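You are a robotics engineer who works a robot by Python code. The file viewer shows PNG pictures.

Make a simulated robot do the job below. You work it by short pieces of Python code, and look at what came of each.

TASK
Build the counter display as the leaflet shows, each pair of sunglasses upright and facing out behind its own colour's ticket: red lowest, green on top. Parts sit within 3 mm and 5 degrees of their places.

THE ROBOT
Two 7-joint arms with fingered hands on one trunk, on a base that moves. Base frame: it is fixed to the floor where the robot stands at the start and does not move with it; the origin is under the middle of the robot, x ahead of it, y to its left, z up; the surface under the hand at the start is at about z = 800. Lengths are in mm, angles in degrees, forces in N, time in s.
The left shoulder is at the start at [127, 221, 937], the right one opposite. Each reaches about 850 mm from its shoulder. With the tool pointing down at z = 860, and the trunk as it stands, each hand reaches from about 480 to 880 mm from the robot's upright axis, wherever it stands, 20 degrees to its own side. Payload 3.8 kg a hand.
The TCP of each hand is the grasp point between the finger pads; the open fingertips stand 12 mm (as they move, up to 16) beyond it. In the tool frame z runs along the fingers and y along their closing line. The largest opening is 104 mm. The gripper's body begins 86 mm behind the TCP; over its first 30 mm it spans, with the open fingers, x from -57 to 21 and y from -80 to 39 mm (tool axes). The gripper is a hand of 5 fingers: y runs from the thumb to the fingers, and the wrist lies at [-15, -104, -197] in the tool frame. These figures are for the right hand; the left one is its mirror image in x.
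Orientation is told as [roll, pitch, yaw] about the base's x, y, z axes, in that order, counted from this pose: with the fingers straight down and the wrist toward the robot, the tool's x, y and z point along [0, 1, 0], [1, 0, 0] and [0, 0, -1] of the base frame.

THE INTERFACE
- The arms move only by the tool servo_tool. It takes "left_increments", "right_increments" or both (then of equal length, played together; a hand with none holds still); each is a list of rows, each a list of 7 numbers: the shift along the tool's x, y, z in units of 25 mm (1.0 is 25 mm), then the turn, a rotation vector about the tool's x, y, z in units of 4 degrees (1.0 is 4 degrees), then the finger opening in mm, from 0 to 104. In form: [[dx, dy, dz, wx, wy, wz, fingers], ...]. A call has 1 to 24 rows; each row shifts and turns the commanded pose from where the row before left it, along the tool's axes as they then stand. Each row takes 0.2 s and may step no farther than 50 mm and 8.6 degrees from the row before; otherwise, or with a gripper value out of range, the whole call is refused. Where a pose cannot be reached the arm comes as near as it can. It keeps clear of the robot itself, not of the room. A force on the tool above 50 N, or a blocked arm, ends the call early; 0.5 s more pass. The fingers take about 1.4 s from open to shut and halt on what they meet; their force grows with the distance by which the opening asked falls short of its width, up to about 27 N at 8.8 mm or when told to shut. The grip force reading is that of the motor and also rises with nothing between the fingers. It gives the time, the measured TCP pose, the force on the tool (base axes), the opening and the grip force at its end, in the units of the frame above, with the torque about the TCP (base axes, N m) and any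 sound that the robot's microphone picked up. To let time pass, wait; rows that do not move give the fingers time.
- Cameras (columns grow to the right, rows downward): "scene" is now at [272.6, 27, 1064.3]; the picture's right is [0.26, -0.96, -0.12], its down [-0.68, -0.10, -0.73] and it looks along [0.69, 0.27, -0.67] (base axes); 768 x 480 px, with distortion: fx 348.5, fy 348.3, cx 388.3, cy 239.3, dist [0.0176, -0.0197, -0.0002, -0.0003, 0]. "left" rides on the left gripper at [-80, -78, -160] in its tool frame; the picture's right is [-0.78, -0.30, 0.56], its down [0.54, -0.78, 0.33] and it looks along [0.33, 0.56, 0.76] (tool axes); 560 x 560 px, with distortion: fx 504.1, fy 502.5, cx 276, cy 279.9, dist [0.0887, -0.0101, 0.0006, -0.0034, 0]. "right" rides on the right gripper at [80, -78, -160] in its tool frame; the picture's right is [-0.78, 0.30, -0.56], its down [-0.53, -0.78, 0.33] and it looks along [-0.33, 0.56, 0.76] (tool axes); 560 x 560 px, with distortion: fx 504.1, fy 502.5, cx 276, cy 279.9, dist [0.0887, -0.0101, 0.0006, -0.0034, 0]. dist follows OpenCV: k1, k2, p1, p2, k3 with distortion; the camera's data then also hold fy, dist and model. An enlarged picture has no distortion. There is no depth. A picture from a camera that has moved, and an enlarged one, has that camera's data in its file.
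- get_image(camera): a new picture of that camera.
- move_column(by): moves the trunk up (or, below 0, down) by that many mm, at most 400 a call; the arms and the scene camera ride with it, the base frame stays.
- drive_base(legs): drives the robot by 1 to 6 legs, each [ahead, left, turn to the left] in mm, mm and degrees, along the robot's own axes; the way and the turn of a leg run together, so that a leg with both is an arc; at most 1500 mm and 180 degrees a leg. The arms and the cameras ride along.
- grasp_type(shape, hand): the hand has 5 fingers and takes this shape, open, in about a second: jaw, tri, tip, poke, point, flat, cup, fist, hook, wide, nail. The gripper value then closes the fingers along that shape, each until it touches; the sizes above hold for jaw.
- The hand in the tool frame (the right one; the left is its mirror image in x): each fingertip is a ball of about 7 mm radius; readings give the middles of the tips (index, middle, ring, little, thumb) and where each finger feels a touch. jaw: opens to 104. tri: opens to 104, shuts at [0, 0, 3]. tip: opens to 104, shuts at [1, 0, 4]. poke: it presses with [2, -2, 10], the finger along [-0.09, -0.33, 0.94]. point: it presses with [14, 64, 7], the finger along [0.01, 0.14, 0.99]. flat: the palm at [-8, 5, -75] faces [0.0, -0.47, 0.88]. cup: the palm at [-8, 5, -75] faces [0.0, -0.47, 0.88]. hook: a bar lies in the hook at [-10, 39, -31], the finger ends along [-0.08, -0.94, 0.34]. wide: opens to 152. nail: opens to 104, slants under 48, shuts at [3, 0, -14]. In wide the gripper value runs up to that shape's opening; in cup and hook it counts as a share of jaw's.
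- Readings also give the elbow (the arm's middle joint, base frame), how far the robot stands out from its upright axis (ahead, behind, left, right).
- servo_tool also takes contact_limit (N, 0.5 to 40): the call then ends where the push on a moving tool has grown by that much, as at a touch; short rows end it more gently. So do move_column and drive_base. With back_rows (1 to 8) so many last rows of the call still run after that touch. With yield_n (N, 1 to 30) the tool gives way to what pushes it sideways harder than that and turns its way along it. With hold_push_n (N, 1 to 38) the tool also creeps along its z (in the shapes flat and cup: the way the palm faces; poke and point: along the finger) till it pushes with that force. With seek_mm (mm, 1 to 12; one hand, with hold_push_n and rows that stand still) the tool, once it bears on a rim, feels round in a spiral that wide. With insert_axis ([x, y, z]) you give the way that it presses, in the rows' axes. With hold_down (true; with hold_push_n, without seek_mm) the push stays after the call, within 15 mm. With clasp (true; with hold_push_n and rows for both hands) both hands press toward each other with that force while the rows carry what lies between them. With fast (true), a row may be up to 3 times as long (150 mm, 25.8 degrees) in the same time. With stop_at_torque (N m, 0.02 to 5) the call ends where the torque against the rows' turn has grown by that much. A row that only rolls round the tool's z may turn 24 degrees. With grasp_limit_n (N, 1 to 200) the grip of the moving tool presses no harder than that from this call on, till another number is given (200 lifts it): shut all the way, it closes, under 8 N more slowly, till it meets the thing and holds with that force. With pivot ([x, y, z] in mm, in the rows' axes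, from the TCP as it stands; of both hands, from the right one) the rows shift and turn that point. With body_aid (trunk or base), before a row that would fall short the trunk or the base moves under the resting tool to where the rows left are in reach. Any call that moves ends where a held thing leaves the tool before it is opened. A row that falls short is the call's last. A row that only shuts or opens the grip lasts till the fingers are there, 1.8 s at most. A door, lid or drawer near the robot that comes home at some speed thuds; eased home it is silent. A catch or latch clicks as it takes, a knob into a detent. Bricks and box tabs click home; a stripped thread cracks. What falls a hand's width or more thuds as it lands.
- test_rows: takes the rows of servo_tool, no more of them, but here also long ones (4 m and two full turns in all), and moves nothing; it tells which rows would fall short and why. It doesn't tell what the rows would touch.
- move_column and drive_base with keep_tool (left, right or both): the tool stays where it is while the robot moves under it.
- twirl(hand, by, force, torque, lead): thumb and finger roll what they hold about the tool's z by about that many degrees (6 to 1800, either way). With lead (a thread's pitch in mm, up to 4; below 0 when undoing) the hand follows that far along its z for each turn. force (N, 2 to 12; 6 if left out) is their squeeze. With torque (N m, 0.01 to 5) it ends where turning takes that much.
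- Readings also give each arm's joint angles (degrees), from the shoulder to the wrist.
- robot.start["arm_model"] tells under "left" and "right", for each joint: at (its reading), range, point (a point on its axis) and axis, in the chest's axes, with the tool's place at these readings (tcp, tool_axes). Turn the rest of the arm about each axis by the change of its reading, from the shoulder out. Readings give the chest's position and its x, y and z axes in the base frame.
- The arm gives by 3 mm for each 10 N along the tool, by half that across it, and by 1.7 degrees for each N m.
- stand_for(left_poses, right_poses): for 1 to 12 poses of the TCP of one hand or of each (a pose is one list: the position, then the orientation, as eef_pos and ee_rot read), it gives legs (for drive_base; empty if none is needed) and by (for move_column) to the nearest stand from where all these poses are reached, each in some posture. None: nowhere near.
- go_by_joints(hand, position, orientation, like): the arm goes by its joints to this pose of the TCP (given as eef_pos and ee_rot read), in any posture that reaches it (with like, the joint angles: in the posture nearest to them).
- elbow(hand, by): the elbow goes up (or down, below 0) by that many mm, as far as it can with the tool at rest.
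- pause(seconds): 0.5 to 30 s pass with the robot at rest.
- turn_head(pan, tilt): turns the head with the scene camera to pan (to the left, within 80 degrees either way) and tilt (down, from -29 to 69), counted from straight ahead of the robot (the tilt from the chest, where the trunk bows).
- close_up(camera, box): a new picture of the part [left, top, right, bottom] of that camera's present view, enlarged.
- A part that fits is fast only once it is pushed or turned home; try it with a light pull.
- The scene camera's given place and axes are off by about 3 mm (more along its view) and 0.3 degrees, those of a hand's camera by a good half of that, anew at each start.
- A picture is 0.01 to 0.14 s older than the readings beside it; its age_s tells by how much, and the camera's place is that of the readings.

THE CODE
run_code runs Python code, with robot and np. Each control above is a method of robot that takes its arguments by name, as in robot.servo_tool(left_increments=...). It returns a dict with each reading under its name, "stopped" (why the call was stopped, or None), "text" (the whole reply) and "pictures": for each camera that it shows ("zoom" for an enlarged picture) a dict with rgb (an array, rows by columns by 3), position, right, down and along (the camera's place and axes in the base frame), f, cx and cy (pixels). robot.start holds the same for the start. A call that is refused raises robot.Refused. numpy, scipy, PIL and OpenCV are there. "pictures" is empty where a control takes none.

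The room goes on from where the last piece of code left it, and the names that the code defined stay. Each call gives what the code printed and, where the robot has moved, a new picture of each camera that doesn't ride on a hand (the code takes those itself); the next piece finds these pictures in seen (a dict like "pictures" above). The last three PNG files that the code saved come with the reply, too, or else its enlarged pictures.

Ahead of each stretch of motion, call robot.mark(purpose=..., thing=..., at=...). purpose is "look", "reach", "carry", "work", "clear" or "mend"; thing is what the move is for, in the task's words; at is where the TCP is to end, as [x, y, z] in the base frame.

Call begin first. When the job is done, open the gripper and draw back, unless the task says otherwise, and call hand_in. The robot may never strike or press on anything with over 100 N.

Request:
begin()

```text
The code runs in /workdir/runs/start0.
time_s: 0.0
left_eef_pos: [424.7, 396.7, 1128.0]
left_ee_rot: [0.1, 0.0, 0.0]
left_ft_force: [0.4, 0.0, 0.5]
left_wrist_torque: [0.0, 0.01, 0.03]
left_finger_gap: 103.7
left_grasp_force: 0.1
left_shape: jaw
left_fingertips: [[-5.8, 57.8, 2.7], [10.9, 58.8, 4.5], [27.4, 59.3, -0.2], [42.8, 56.3, -18.6], [0.3, -59.0, 2.0]]
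left_joint angles: [40.1, 115.6, 35.7, 91.7, 114.5, -100.4, 16.4]
left_elbow: [111.3, 477.7, 1080.7]
right_eef_pos: [488.9, -85.9, 1032.9]
right_ee_rot: [-0.1, 0.1, -0.1]
right_ft_force: [-0.2, -0.3, 0.3]
right_wrist_torque: [0.01, -0.02, 0.02]
right_finger_gap: 103.4
right_grasp_force: 0.1
right_shape: jaw
right_fingertips: [[5.9, 58.4, 2.6], [-10.8, 58.5, 4.3], [-27.4, 58.4, 0.0], [-43.2, 56.7, -18.8], [0.1, -59.0, 1.8]]
right_joint angles: [134.9, 35.1, -57.9, 109.1, -96.4, 115.2, -111.2]
right_elbow: [360.3, -367.9, 1040.0]
trunk travel left (down, up): [-50.0, 406.0]
robot x, y, heading: [0.9, 0.7, 0.1]
stands out: [566.0, 316.0, 548.0, 443.0]
chest position: [91.8, 1.1, 952.0]
chest axes: [[0.9097, 0.0, -0.4153], [0.0, 1.0, -0.0001], [0.4153, 0.0001, 0.9097]]
head pan, tilt: [16.8, 19.2]
at 0 s; pictures: scene
```

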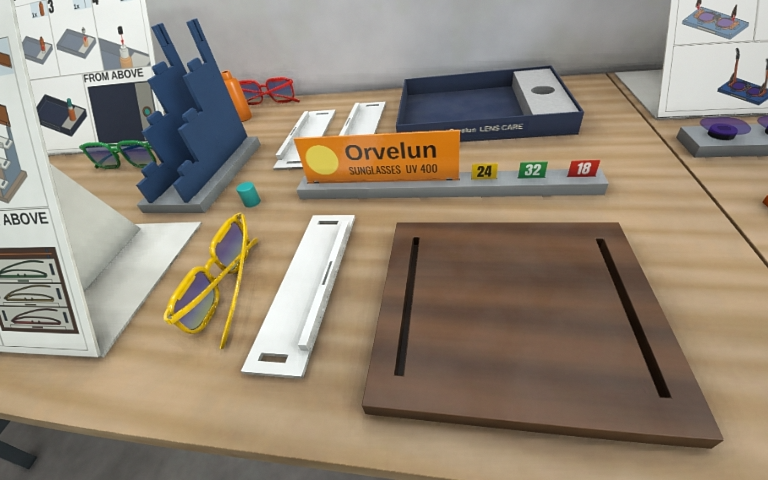

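```python
from PIL import Image
import cv2, json
def save(p,name,scale=1):
    im=Image.fromarray(p['rgb'])
    if scale!=1: im=im.resize((int(im.width*scale),int(im.height*scale)),Image.LANCZOS)
    im.save(name)
print(robot.start.keys())
print({k:v for k,v in robot.start['pictures']['scene'].items() if k!='rgb'})
print(robot.start['arm_model'])
S0=robot.start['pictures']['scene']
L0=robot.get_image(camera='left')['pictures']['left']
R0=robot.get_image(camera='right')['pictures']['right']
save(L0,'l.png');save(R0,'r.png')
save(S0,'s.png',2)
print({k:v for k,v in L0.items() if k!='rgb'})
```

```text
dict_keys(['stopped', 'text', 'time_s', 'left_eef_pos', 'left_ee_rot', 'left_ft_force', 'left_wrist_torque', 'left_finger_gap', 'left_grasp_force', 'left_shape', 'left_fingertips', 'left_joint angles', 'left_elbow', 'right_eef_pos', 'right_ee_rot', 'right_ft_force', 'right_wrist_torque', 'right_finger_gap', 'right_grasp_force', 'right_shape', 'right_fingertips', 'right_joint angles', 'right_elbow', 'trunk travel left (down, up)', 'robot x, y, heading', 'stands out', 'chest position', 'chest axes', 'head pan, tilt', 'pictures', 'arm_model'])
{'position': array([ 272.6,   27. , 1064.3]), 'right': array([ 0.263 , -0.9573, -0.12  ]), 'down': array([-0.6785, -0.0951, -0.7284]), 'along': array([ 0.6859,  0.273 , -0.6746]), 'f': 348.5, 'cx': 388.3, 'cy': 239.3, 'fy': 348.3, 'dist': array([ 0.0176, -0.0197, -0.0002, -0.0003,  0.    ]), 'model': 'radial', 'age_s': 0.037}
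{'left': {'at': [40.06, 115.61, 35.75, 91.69, 114.51, -100.44, 16.44], 'range': [[-66.0, 170.0], [-23.0, 147.0], [-147.0, 147.0], [2.0, 144.0], [-164.0, 164.0], [-115.0, 115.0], [-172.0, 172.0]], 'point': [[39.6, 152.0, 0.2], [39.6, 221.0, 0.2], [15.2, 300.0, 29.1], [-33.3, 476.9, 124.1], [-10.9, 474.0, 230.8], [53.8, 411.8, 435.0], [102.1, 411.8, 408.8]], 'axis': [[0.0, -1.0, -0.0001], [0.7652, 0.0, 0.6438], [0.2783, -0.9017, -0.3308], [0.9182, 0.3509, -0.1839], [-0.2899, 0.279, -0.9155], [-0.1353, -0.9589, -0.2494], [-0.8792, 0.0002, 0.4764]], 'slides': [False, False, False, False, False, False, False], 'tcp': [230.7, 396.8, 299.0], 'tool_axes': [[0.0005, 1.0, 0.0005], [0.9096, -0.0007, 0.4155], [0.4155, 0.0003, -0.9096]]}, 'right': {'at': [134.88, 35.1, -57.95, 109.12, -96.37, 115.16, -111.24], 'range': [[-66.0, 170.0], [-23.0, 147.0], [-147.0, 147.0], [2.0, 144.0], [-164.0, 164.0], [-115.0, 115.0], [-172.0, 172.0]], 'point': [[39.6, -152.2, 0.1], [39.6, -221.2, 0.1], [90.4, -271.5, 50.7], [208.0, -368.6, 190.1], [201.0, -289.4, 264.7], [152.5, -101.3, 374.2], [200.8, -101.3, 348.0]], 'axis': [[0.0, -1.0, -0.0001], [0.7059, 0.0001, -0.7083], [0.5796, -0.575, 0.5775], [-0.8144, -0.4342, 0.3849], [-0.2177, 0.8435, 0.491], [-0.4443, 0.3623, -0.8193], [0.8791, 0.0002, -0.4766]], 'slides': [False, False, False, False, False, False, False], 'tcp': [329.4, -86.2, 238.2], 'tool_axes': [[-0.0002, 1.0, 0.0001], [0.9097, 0.0001, 0.4153], [0.4153, 0.0002, -0.9097]]}}
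{'position': array([ 346.5,  315.6, 1288.5]), 'right': array([-0.2962, -0.7769, -0.5556]), 'down': array([-0.7762,  0.5348, -0.334 ]), 'along': array([ 0.5566,  0.3323, -0.7614]), 'f': 504.1, 'cx': 276.0, 'cy': 279.9, 'fy': 502.5, 'dist': array([ 0.0887, -0.0101,  0.0006, -0.0034,  0.    ]), 'model': 'radial', 'age_s': 0.024}
at 0 s; pictures: l.png, r.png, s.png
```

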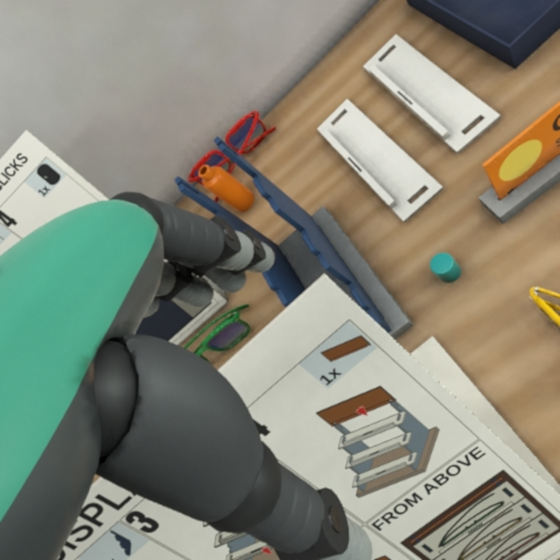

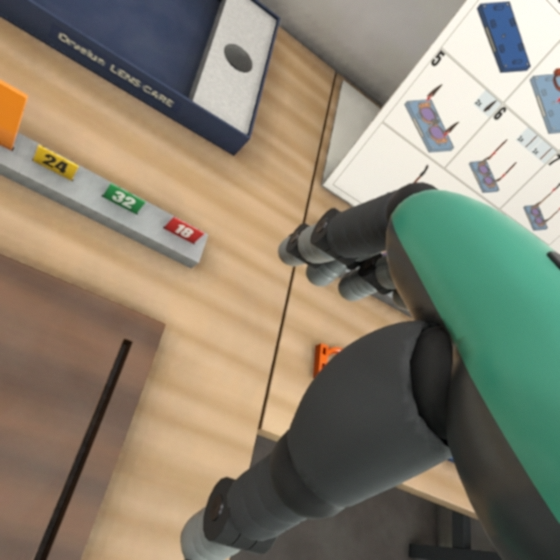

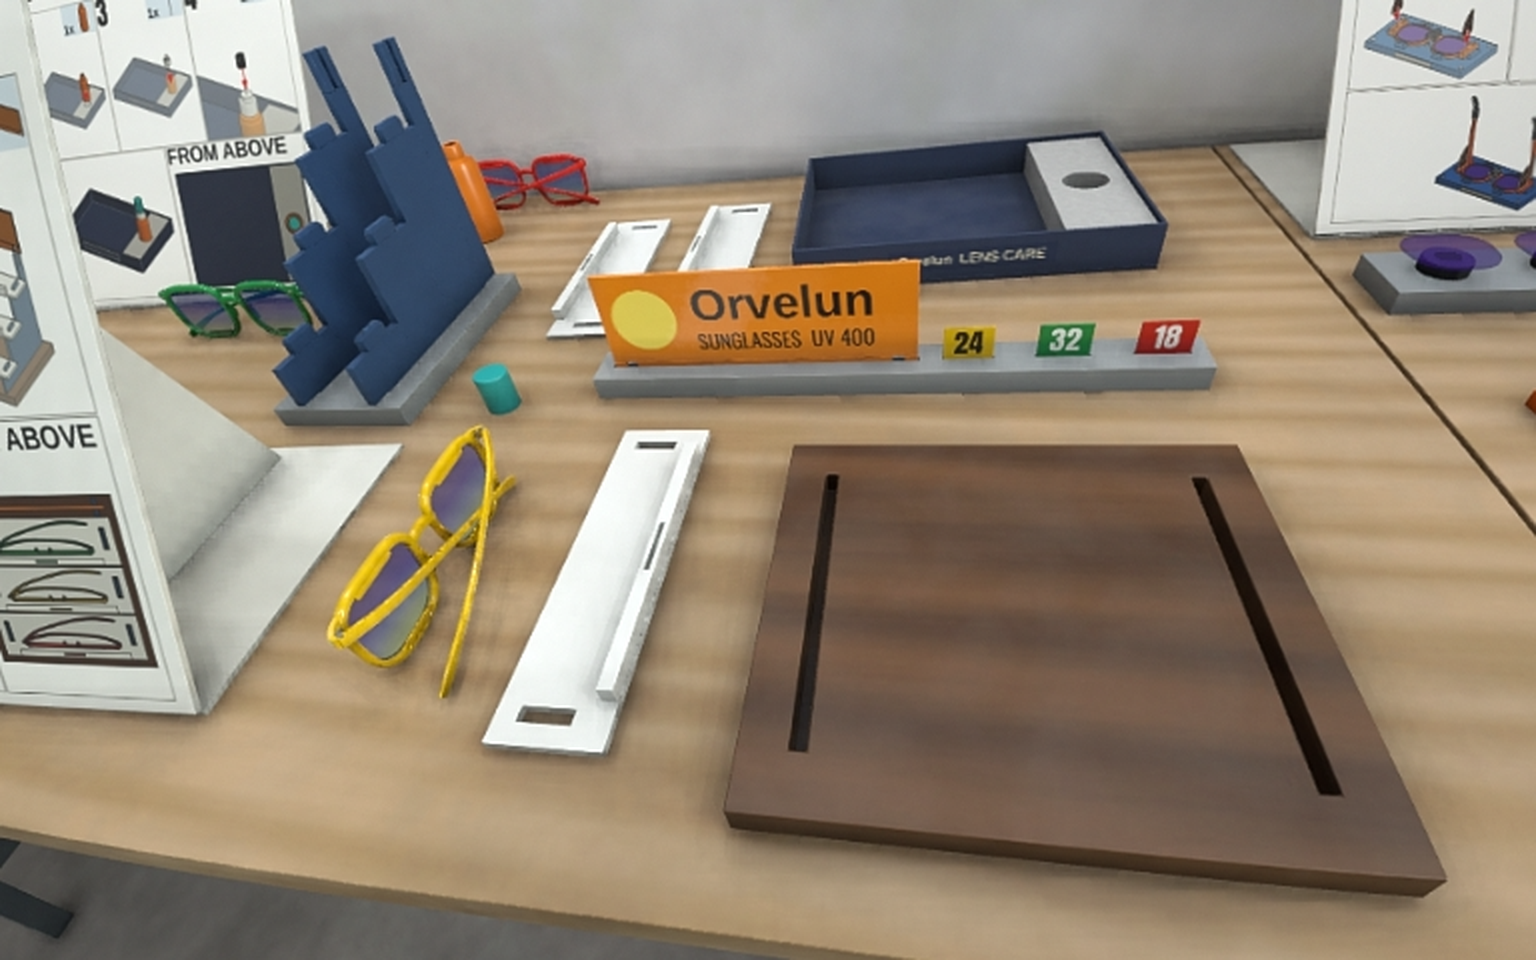

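```python
Z={}
def zoom(cam,box,name=None):
    p=robot.close_up(camera=cam,box=box)['pictures']['zoom']
    if name: Z[name]=p; save(p,name+'.png')
    return p
for nm,b in dict(a1=[120,10,330,220],a2=[280,100,480,210],a3=[440,100,640,210],a4=[150,195,370,385],a5=[340,200,560,440],a6=[540,200,740,460],a7=[230,50,400,180]).items():
    Z[nm]=zoom('scene',b)
print({k:v for k,v in Z['a1'].items() if k!='rgb'},Z['a1']['rgb'].shape)
robot.mark(purpose='look',thing='leaflet',at=[424.7,396.7,1128.0])
r=robot.turn_head(pan=58,tilt=5)
print(r['text'])
```

```text
{'position': array([ 272.6,   27. , 1064.3]), 'right': array([ 0.263 , -0.9573, -0.12  ]), 'down': array([-0.6785, -0.0951, -0.7284]), 'along': array([ 0.6859,  0.273 , -0.6746]), 'f': 794.1, 'cx': 756.2, 'cy': 523.7, 'age_s': 0.037} (480, 768, 3)
time_s: 1.5
left_eef_pos: [424.6, 396.6, 1128.0]
left_ee_rot: [0.1, 0.0, 0.0]
left_ft_force: [0.2, 0.0, -0.2]
left_wrist_torque: [0.0, 0.0, 0.0]
left_finger_gap: 103.7
left_grasp_force: 0.0
left_shape: jaw
left_fingertips: [[-5.8, 57.8, 2.7], [10.9, 58.8, 4.5], [27.4, 59.3, -0.2], [42.8, 56.3, -18.6], [0.3, -59.0, 2.0]]
left_joint angles: [40.1, 115.6, 35.7, 91.7, 114.5, -100.4, 16.4]
left_elbow: [111.3, 477.7, 1080.7]
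right_eef_pos: [488.9, -85.8, 1032.9]
right_ee_rot: [-0.1, 0.1, -0.1]
right_ft_force: [0.5, -0.4, 1.0]
right_wrist_torque: [0.0, -0.01, -0.01]
right_finger_gap: 103.4
right_grasp_force: 0.0
right_shape: jaw
right_fingertips: [[5.9, 58.4, 2.6], [-10.8, 58.5, 4.3], [-27.4, 58.4, 0.0], [-43.2, 56.7, -18.8], [0.1, -59.0, 1.8]]
right_joint angles: [134.9, 35.1, -57.9, 109.1, -96.4, 115.2, -111.2]
right_elbow: [360.3, -367.9, 1040.0]
trunk travel left (down, up): [-50.0, 406.0]
robot x, y, heading: [0.9, 0.7, 0.1]
stands out: [566.0, 316.0, 548.0, 443.0]
chest position: [91.8, 1.1, 952.0]
chest axes: [[0.9097, 0.0, -0.4153], [0.0, 1.0, -0.0001], [0.4153, 0.0001, 0.9097]]
head pan, tilt: [58.1, 5.1]
at 1 s; pictures: scene, 008_zoom.png, 009_zoom.png, 010_zoom.png
```

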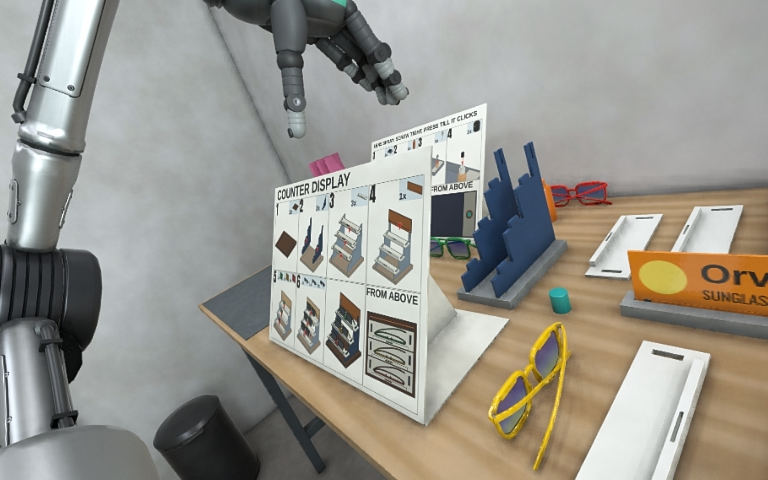

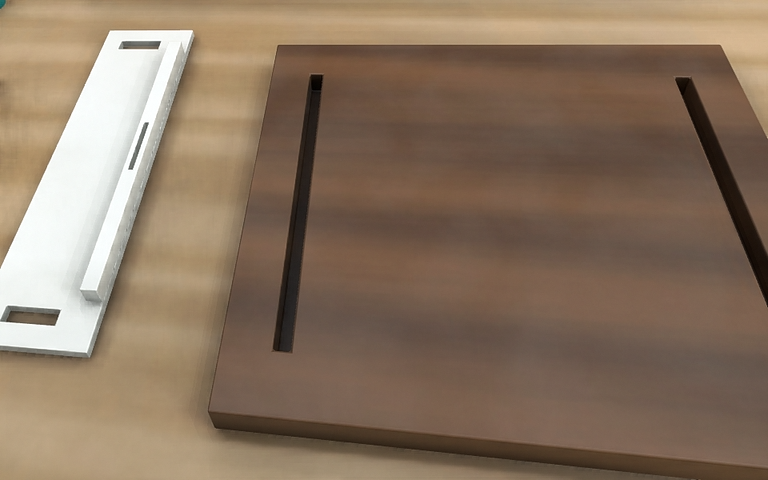

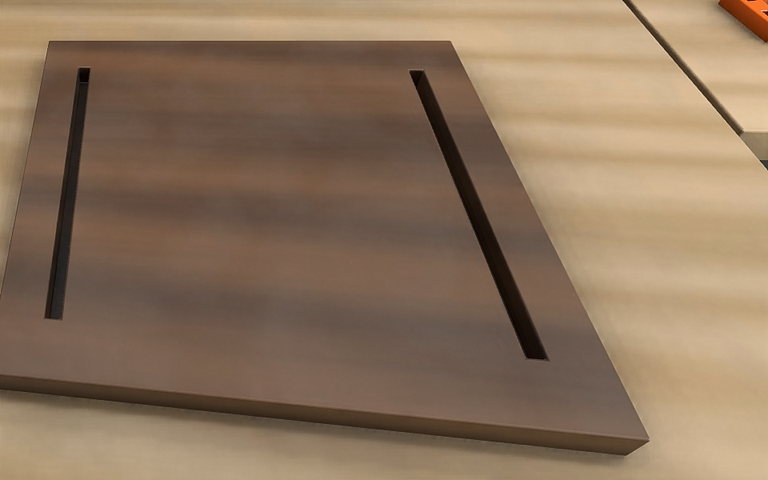

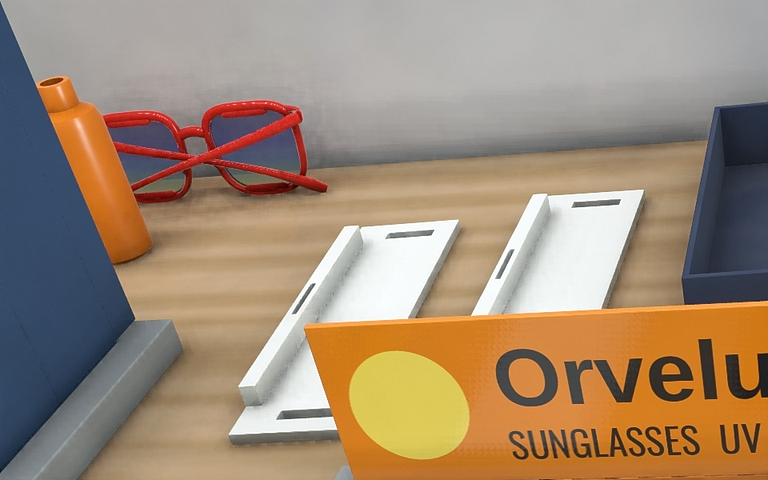

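```python
S1=seen['scene']
p=zoom('scene',[255,140,445,420],'lf0')
p=zoom('scene',[265,165,435,290],'lf1')
p=zoom('scene',[265,260,435,405],'lf2')
```

```text
at 1 s; pictures: lf0.png, lf1.png, lf2.png
```

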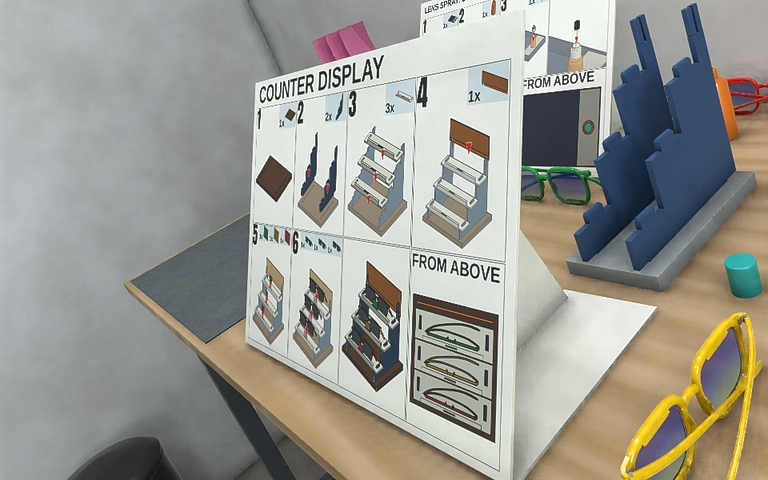

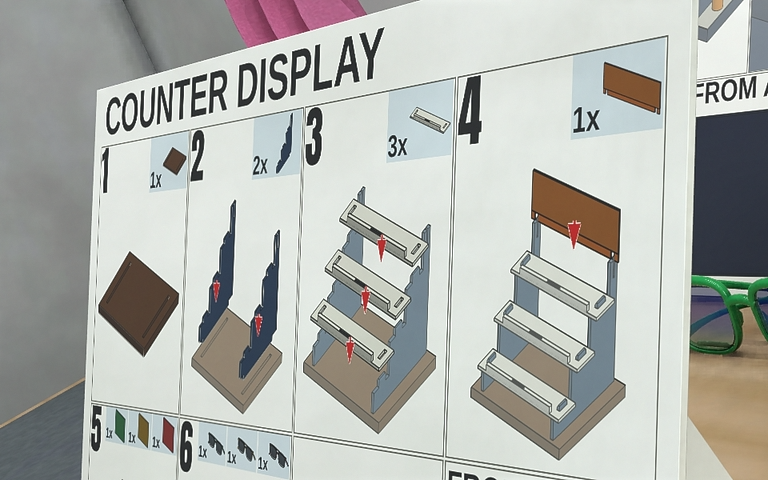

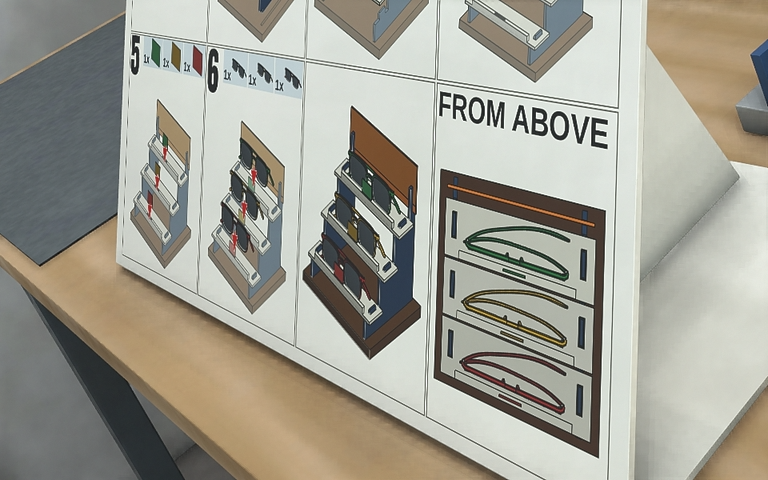

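```python
def Kof(p): return np.array([[p['f'],0,p['cx']],[0,p.get('fy',p['f']),p['cy']],[0,0,1.]])
def Dof(p): return np.array(p['dist'],float) if 'dist' in p else np.zeros(5)
def Rof(p):
    R=np.array([p['right'],p['down'],p['along']],float)
    u,s,vt=np.linalg.svd(R); return u@vt
def ray(p,uv):
    uv=np.array(uv,float).reshape(-1,1,2)
    n=cv2.undistortPoints(uv,Kof(p),Dof(p)).reshape(-1,2)
    d=np.c_[n,np.ones(len(n))]@Rof(p)
    d/=np.linalg.norm(d,axis=1,keepdims=True)
    return d
def onz(p,uv,z):
    d=ray(p,uv); o=np.array(p['position'],float)
    t=(np.asarray(z)-o[2])/d[:,2]
    r=o+d*t[:,None]
    return r[0] if np.ndim(uv)==1 else r
def onplane(p,uv,p0,n):
    d=ray(p,uv); o=np.array(p['position'],float); n=np.array(n,float)
    t=((np.array(p0)-o)@n)/(d@n)
    r=o+d*t[:,None]
    return r[0] if np.ndim(uv)==1 else r
def proj(p,X):
    X=np.array(X,float); one=X.ndim==1
    c=(X.reshape(-1,3)-np.array(p['position'],float))@Rof(p).T
    x=c[:,0]/c[:,2];y=c[:,1]/c[:,2]
    k1,k2,p1,p2,k3=Dof(p); r2=x*x+y*y; rad=1+k1*r2+k2*r2*r2+k3*r2**3
    xd=x*rad+2*p1*x*y+p2*(r2+2*x*x); yd=y*rad+p1*(r2+2*y*y)+2*p2*x*y
    K=Kof(p); r=np.c_[K[0,0]*xd+K[0,2],K[1,1]*yd+K[1,2]]
    return r[0] if one else r
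def tri(obs):
    A=np.zeros((3,3));b=np.zeros(3)
    for p,uv in obs:
        d=ray(p,uv)[0];M=np.eye(3)-np.outer(d,d);A+=M;b+=M@np.array(p['position'],float)
    X=np.linalg.solve(A,b)
    return X,[np.round(proj(p,X)-np.array(uv),1) for p,uv in obs]
def ortho(p,o,ex,ey,w,h,res):
    # image whose pixel (i,j) is o+ex*j/res+ey*i/res
    jj,ii=np.meshgrid(np.arange(int(w*res)),np.arange(int(h*res)))
    X=np.array(o,float)+jj.reshape(-1,1)/res*np.array(ex,float)+ii.reshape(-1,1)/res*np.array(ey,float)
    uv=proj(p,X).astype(np.float32)
    return cv2.remap(p['rgb'],uv[:,0].reshape(jj.shape),uv[:,1].reshape(jj.shape),cv2.INTER_CUBIC)
np.set_printoptions(precision=1,suppress=True,linewidth=160)
p=Z['lf0']
c=np.array([[254,82],[524,11],[510,483],[246,341]],float)
d=ray(p,c)
# vanishing directions
h=np.cross(np.cross(d[0],d[1]),np.cross(d[3],d[2]));h/=np.linalg.norm(h)
v=np.cross(np.cross(d[0],d[3]),np.cross(d[1],d[2]));v/=np.linalg.norm(v)
print(np.round(h*100),np.round(v*100),h@v)
B=onz(p,c[3],800);B2=onz(p,c[2],800);n=np.cross(h,v)
C=onplane(p,c,B,n);print(B,B2,C)
ex=(C[1]-C[0]);W=np.linalg.norm(ex);ex/=W;ey=C[3]-C[0];H=np.linalg.norm(ey);ey/=H
print(W,H)
res=6
out=np.zeros((int(H*res),int(W*res),3),np.uint8)
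for i in range(2):
  for j in range(4):
    o=C[0]+ex*W*j/4+ey*H*i/2
    uv=proj(S1,[o,o+ex*W/4,o+ey*H/2,o+ex*W/4+ey*H/2])
    b=[int(uv[:,0].min()-3),int(uv[:,1].min()-3),int(uv[:,0].max()+4),int(uv[:,1].max()+4)]
    q=zoom('scene',b)
    t=ortho(q,o,ex,ey,W/4,H/2,res)
    y0=int(H*res/2*i);x0=int(W*res/4*j)
    t=t[:out.shape[0]-y0,:out.shape[1]-x0]
    out[y0:y0+t.shape[0],x0:x0+t.shape[1]]=t
Image.fromarray(out).save('leaf.png');print(out.shape)
```

```text
[-17.  98.   1.] [-48.  -6. -87.] 0.015367060525569071
[280.3 779.6 800. ] [352.2 363.  800. ] [[ 425.7  798.1 1064.8]
 [ 498.9  385.2 1061. ]
 [ 353.5  366.6  796.1]
 [ 280.3  779.6  800. ]]
419.43988502605794 302.6904799555378
(1816, 2516, 3)
at 1 s; pictures: none, as the robot has not moved
```

View /workdir/runs/start0/leaf.png

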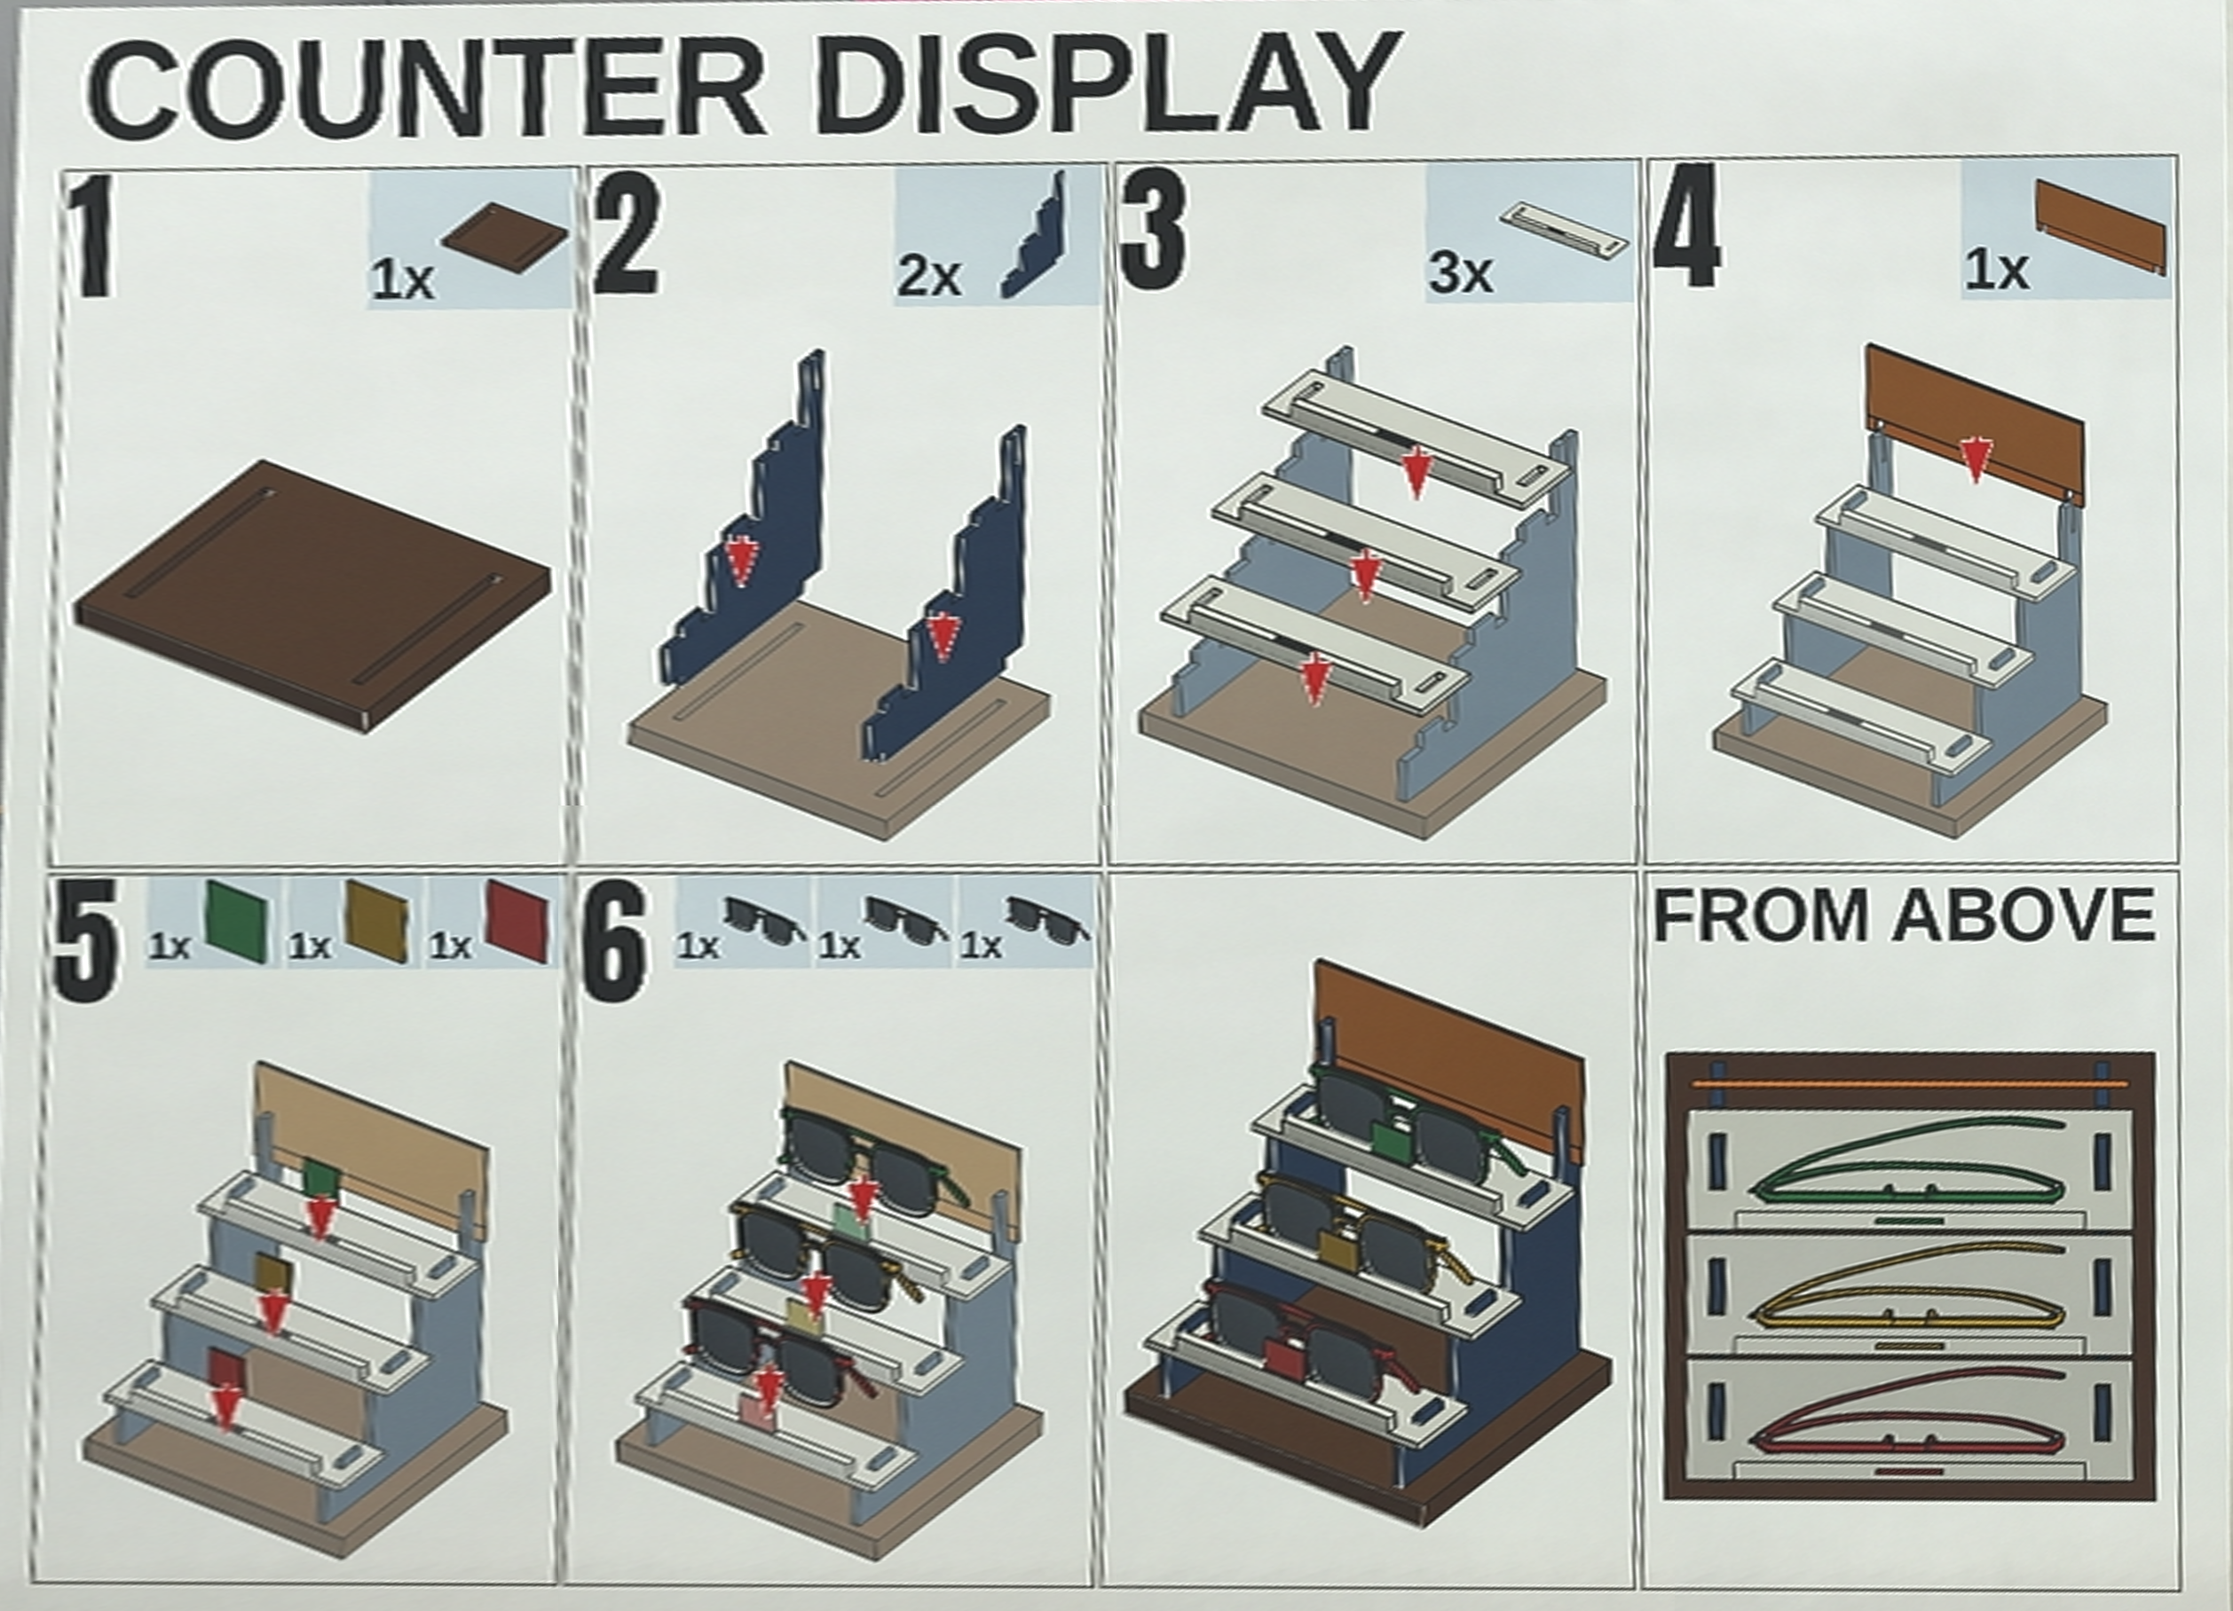

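```python
zoom('scene',[440,130,600,320],'b1')
zoom('scene',[470,310,600,480],'b2')
zoom('scene',[540,165,630,220],'b3')
zoom('scene',[410,220,500,276],'b4')
zoom('scene',[575,190,765,300],'b5')
zoom('left',[150,100,430,350],'bl1')
zoom('left',[300,20,520,240],'bl2')
zoom('left',[170,280,280,390],'bl3')
zoom('left',[170,95,290,215],'bl4')
zoom('right',[0,70,230,290],'br1')
zoom('right',[0,280,230,560],'br2')
def mont(names,fn,cols=2,scale=1):
    ims=[Image.fromarray(Z[n]['rgb']) if isinstance(n,str) else Image.fromarray(n) for n in names]
    w=max(i.width for i in ims);h=max(i.height for i in ims)
    rows=(len(ims)+cols-1)//cols
    M=Image.new('RGB',(w*cols,h*rows))
    for k,i in enumerate(ims): M.paste(i,((k%cols)*w,(k//cols)*h))
    if scale!=1: M=M.resize((int(M.width*scale),int(M.height*scale)),Image.LANCZOS)
    M.save(fn)
mont(['a1','a2','a3','a4'],'m1.png')
mont(['b1','b2','b3','b4'],'m2.png')
mont(['bl1','bl2','bl3','bl4'],'m3.png')
```

```text
at 1 s; pictures: m1.png, m2.png, m3.png
```

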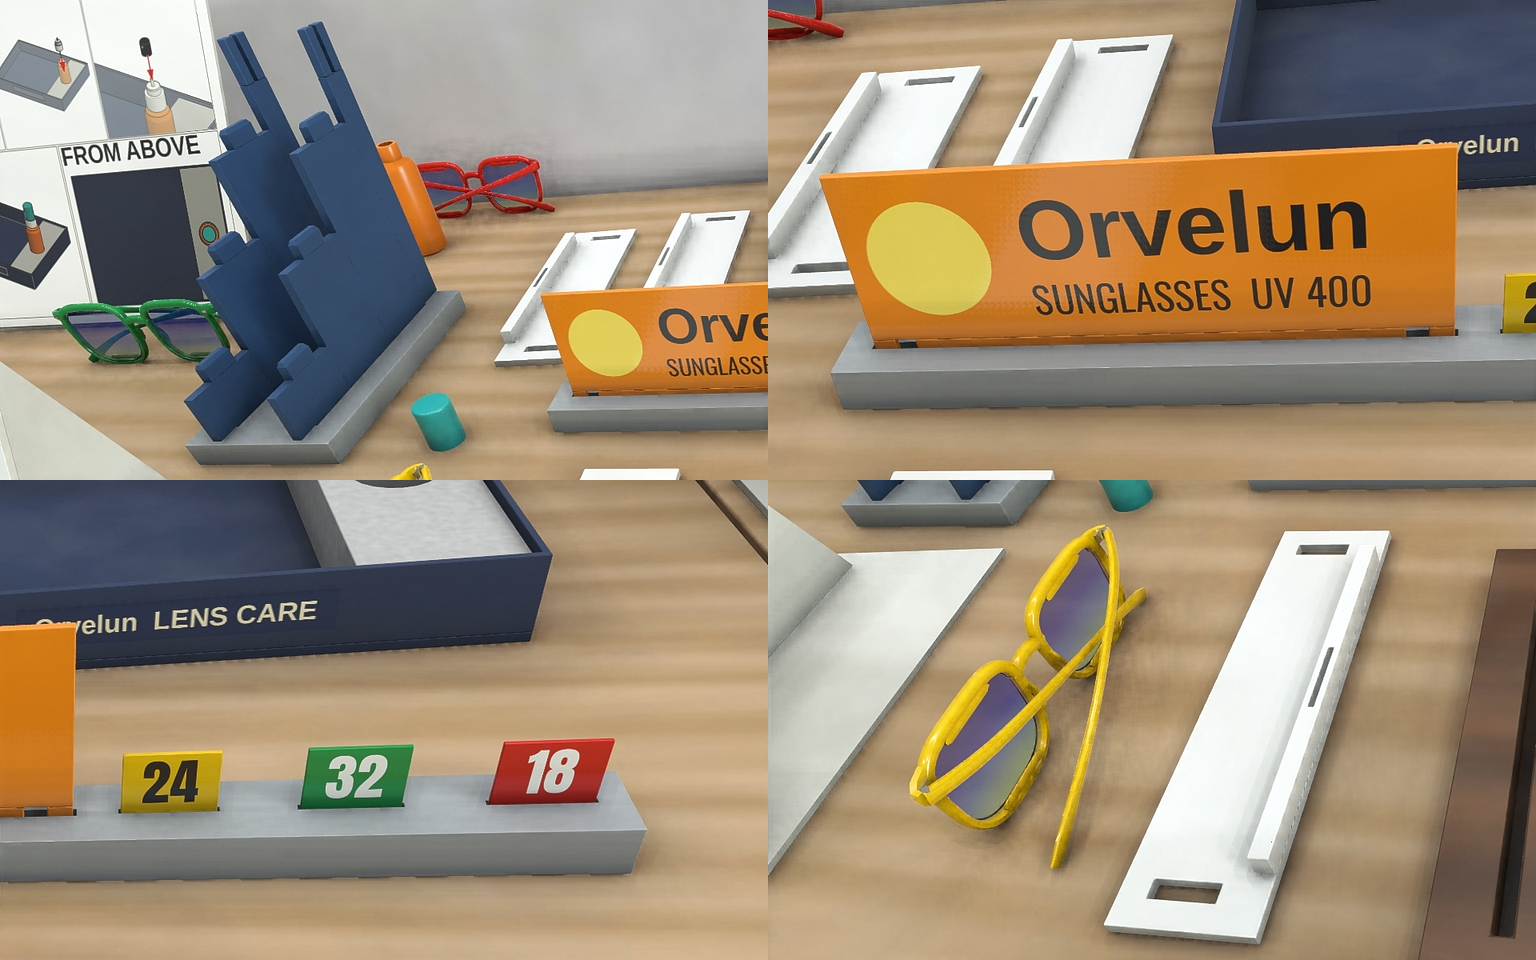

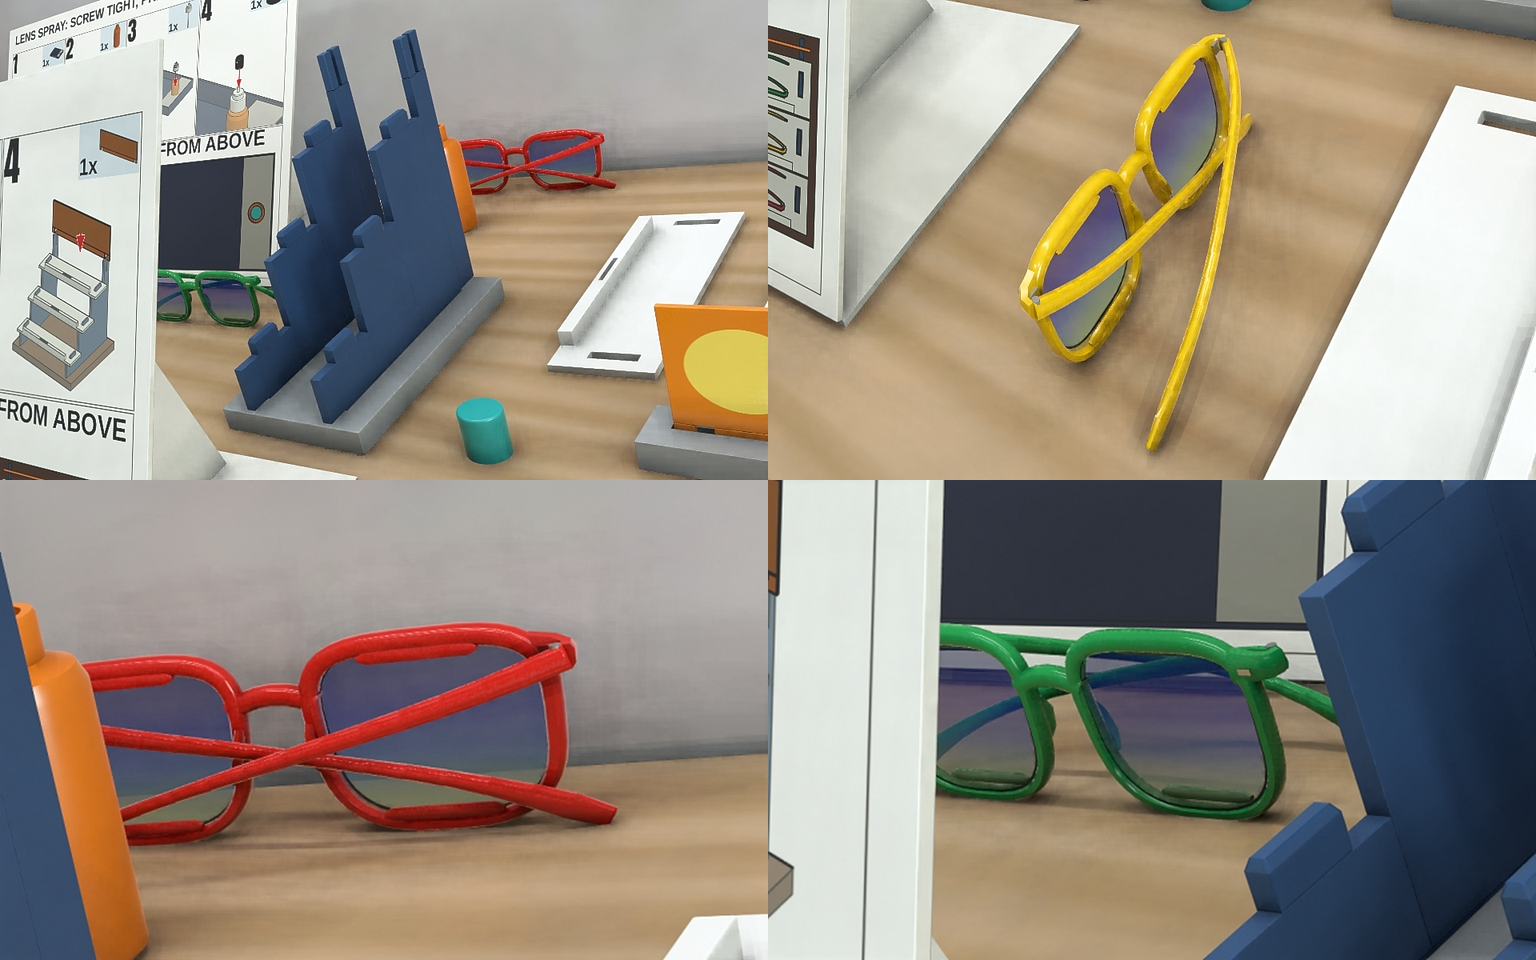

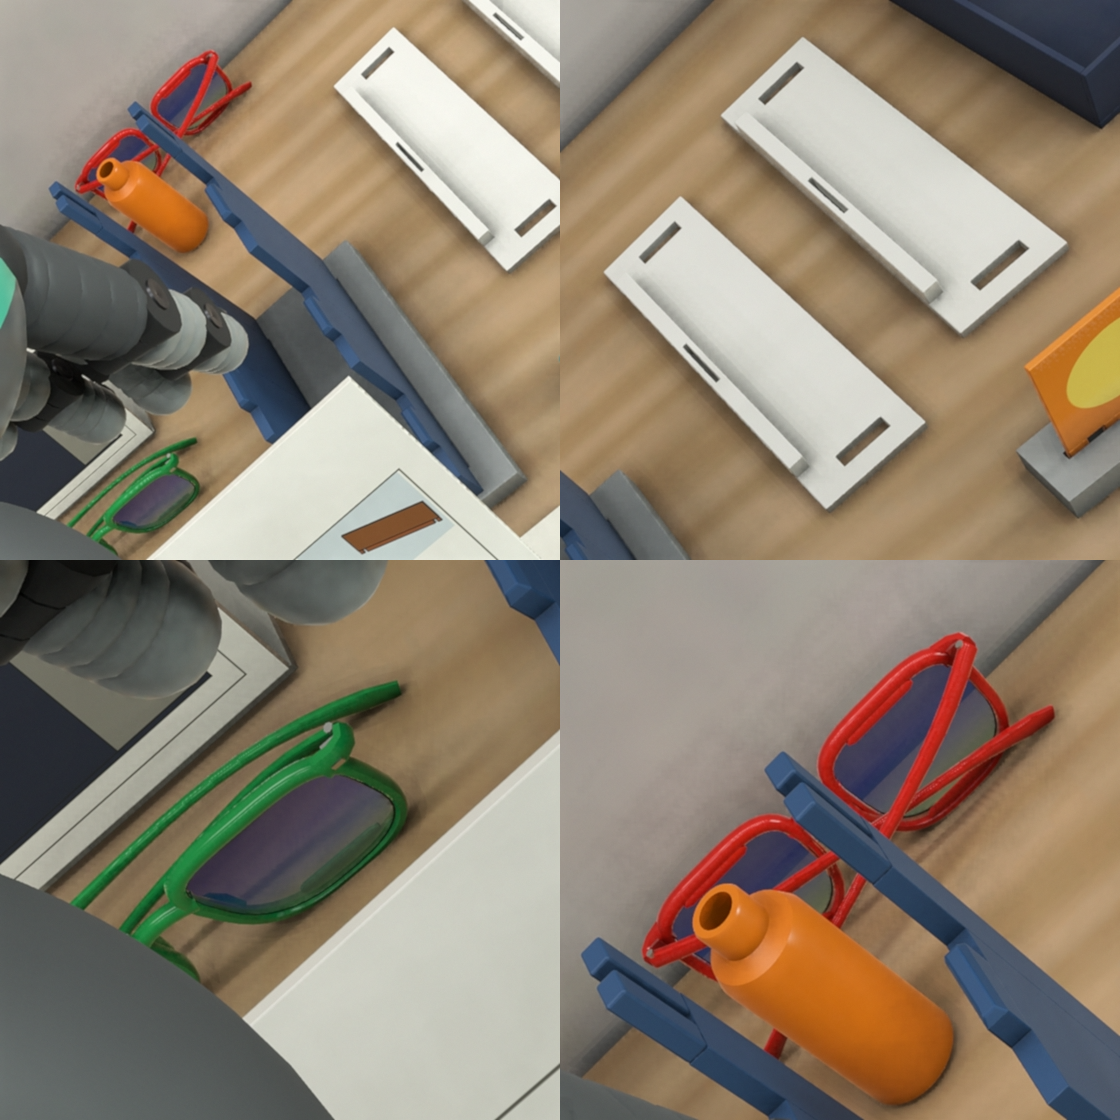

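```python
# shelf corners: a7 (scene) vs bl2 (left hand)
for nm,a,b in [('sh2 far-right',(458,220),(121,197)),('sh2 near-left',(229,435),(268,503)),('sh3 far-right',(644,189),(243,38))]:
    print(nm,tri([(Z['a7'],a),(Z['bl2'],b)]))
print('hdr topleft',tri([(Z['a2'],(53,180)),(Z['bl2'],(466,364))]))
from PIL import ImageDraw
def topmap(p,z,x0,x1,y0,y1,res,grid=50):
    im=ortho(p,[x1,y1,z],[0,-1,0],[-1,0,0],y1-y0,x1-x0,res)
    I=Image.fromarray(im);d=ImageDraw.Draw(I)
    for x in range(int(np.ceil(x0/grid)*grid),int(x1),grid):
        d.line([(0,(x1-x)*res),(I.width,(x1-x)*res)],fill=(0,255,255),width=1);d.text((2,(x1-x)*res),str(x),fill=(255,0,0))
    for y in range(int(np.ceil(y0/grid)*grid),int(y1),grid):
        d.line([((y1-y)*res,0),((y1-y)*res,I.height)],fill=(0,255,255),width=1);d.text(((y1-y)*res,2),str(y),fill=(255,0,0))
    return np.array(I)
Image.fromarray(topmap(S0,800,250,1050,-350,750,1.4)).save('top.png')
mont(['br1','br2'],'m1.png')
```

```text
sh2 far-right (array([884.1, 337.3, 800.4]), [array([-1.4,  1.8]), array([ 0.1, -2.5])])
sh2 near-left (array([671.9, 355.8, 801.4]), [array([ 0.3, -0.3]), array([0. , 0.4])])
sh3 far-right (array([920.5, 244.7, 800.5]), [array([-1.7,  2.2]), array([ 0.3, -3. ])])
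hdr topleft (array([623.5, 268.9, 876.7]), [array([ 1.2, -1.5]), array([-0.1,  1.9])])
at 1 s; pictures: top.png, m1.png
```

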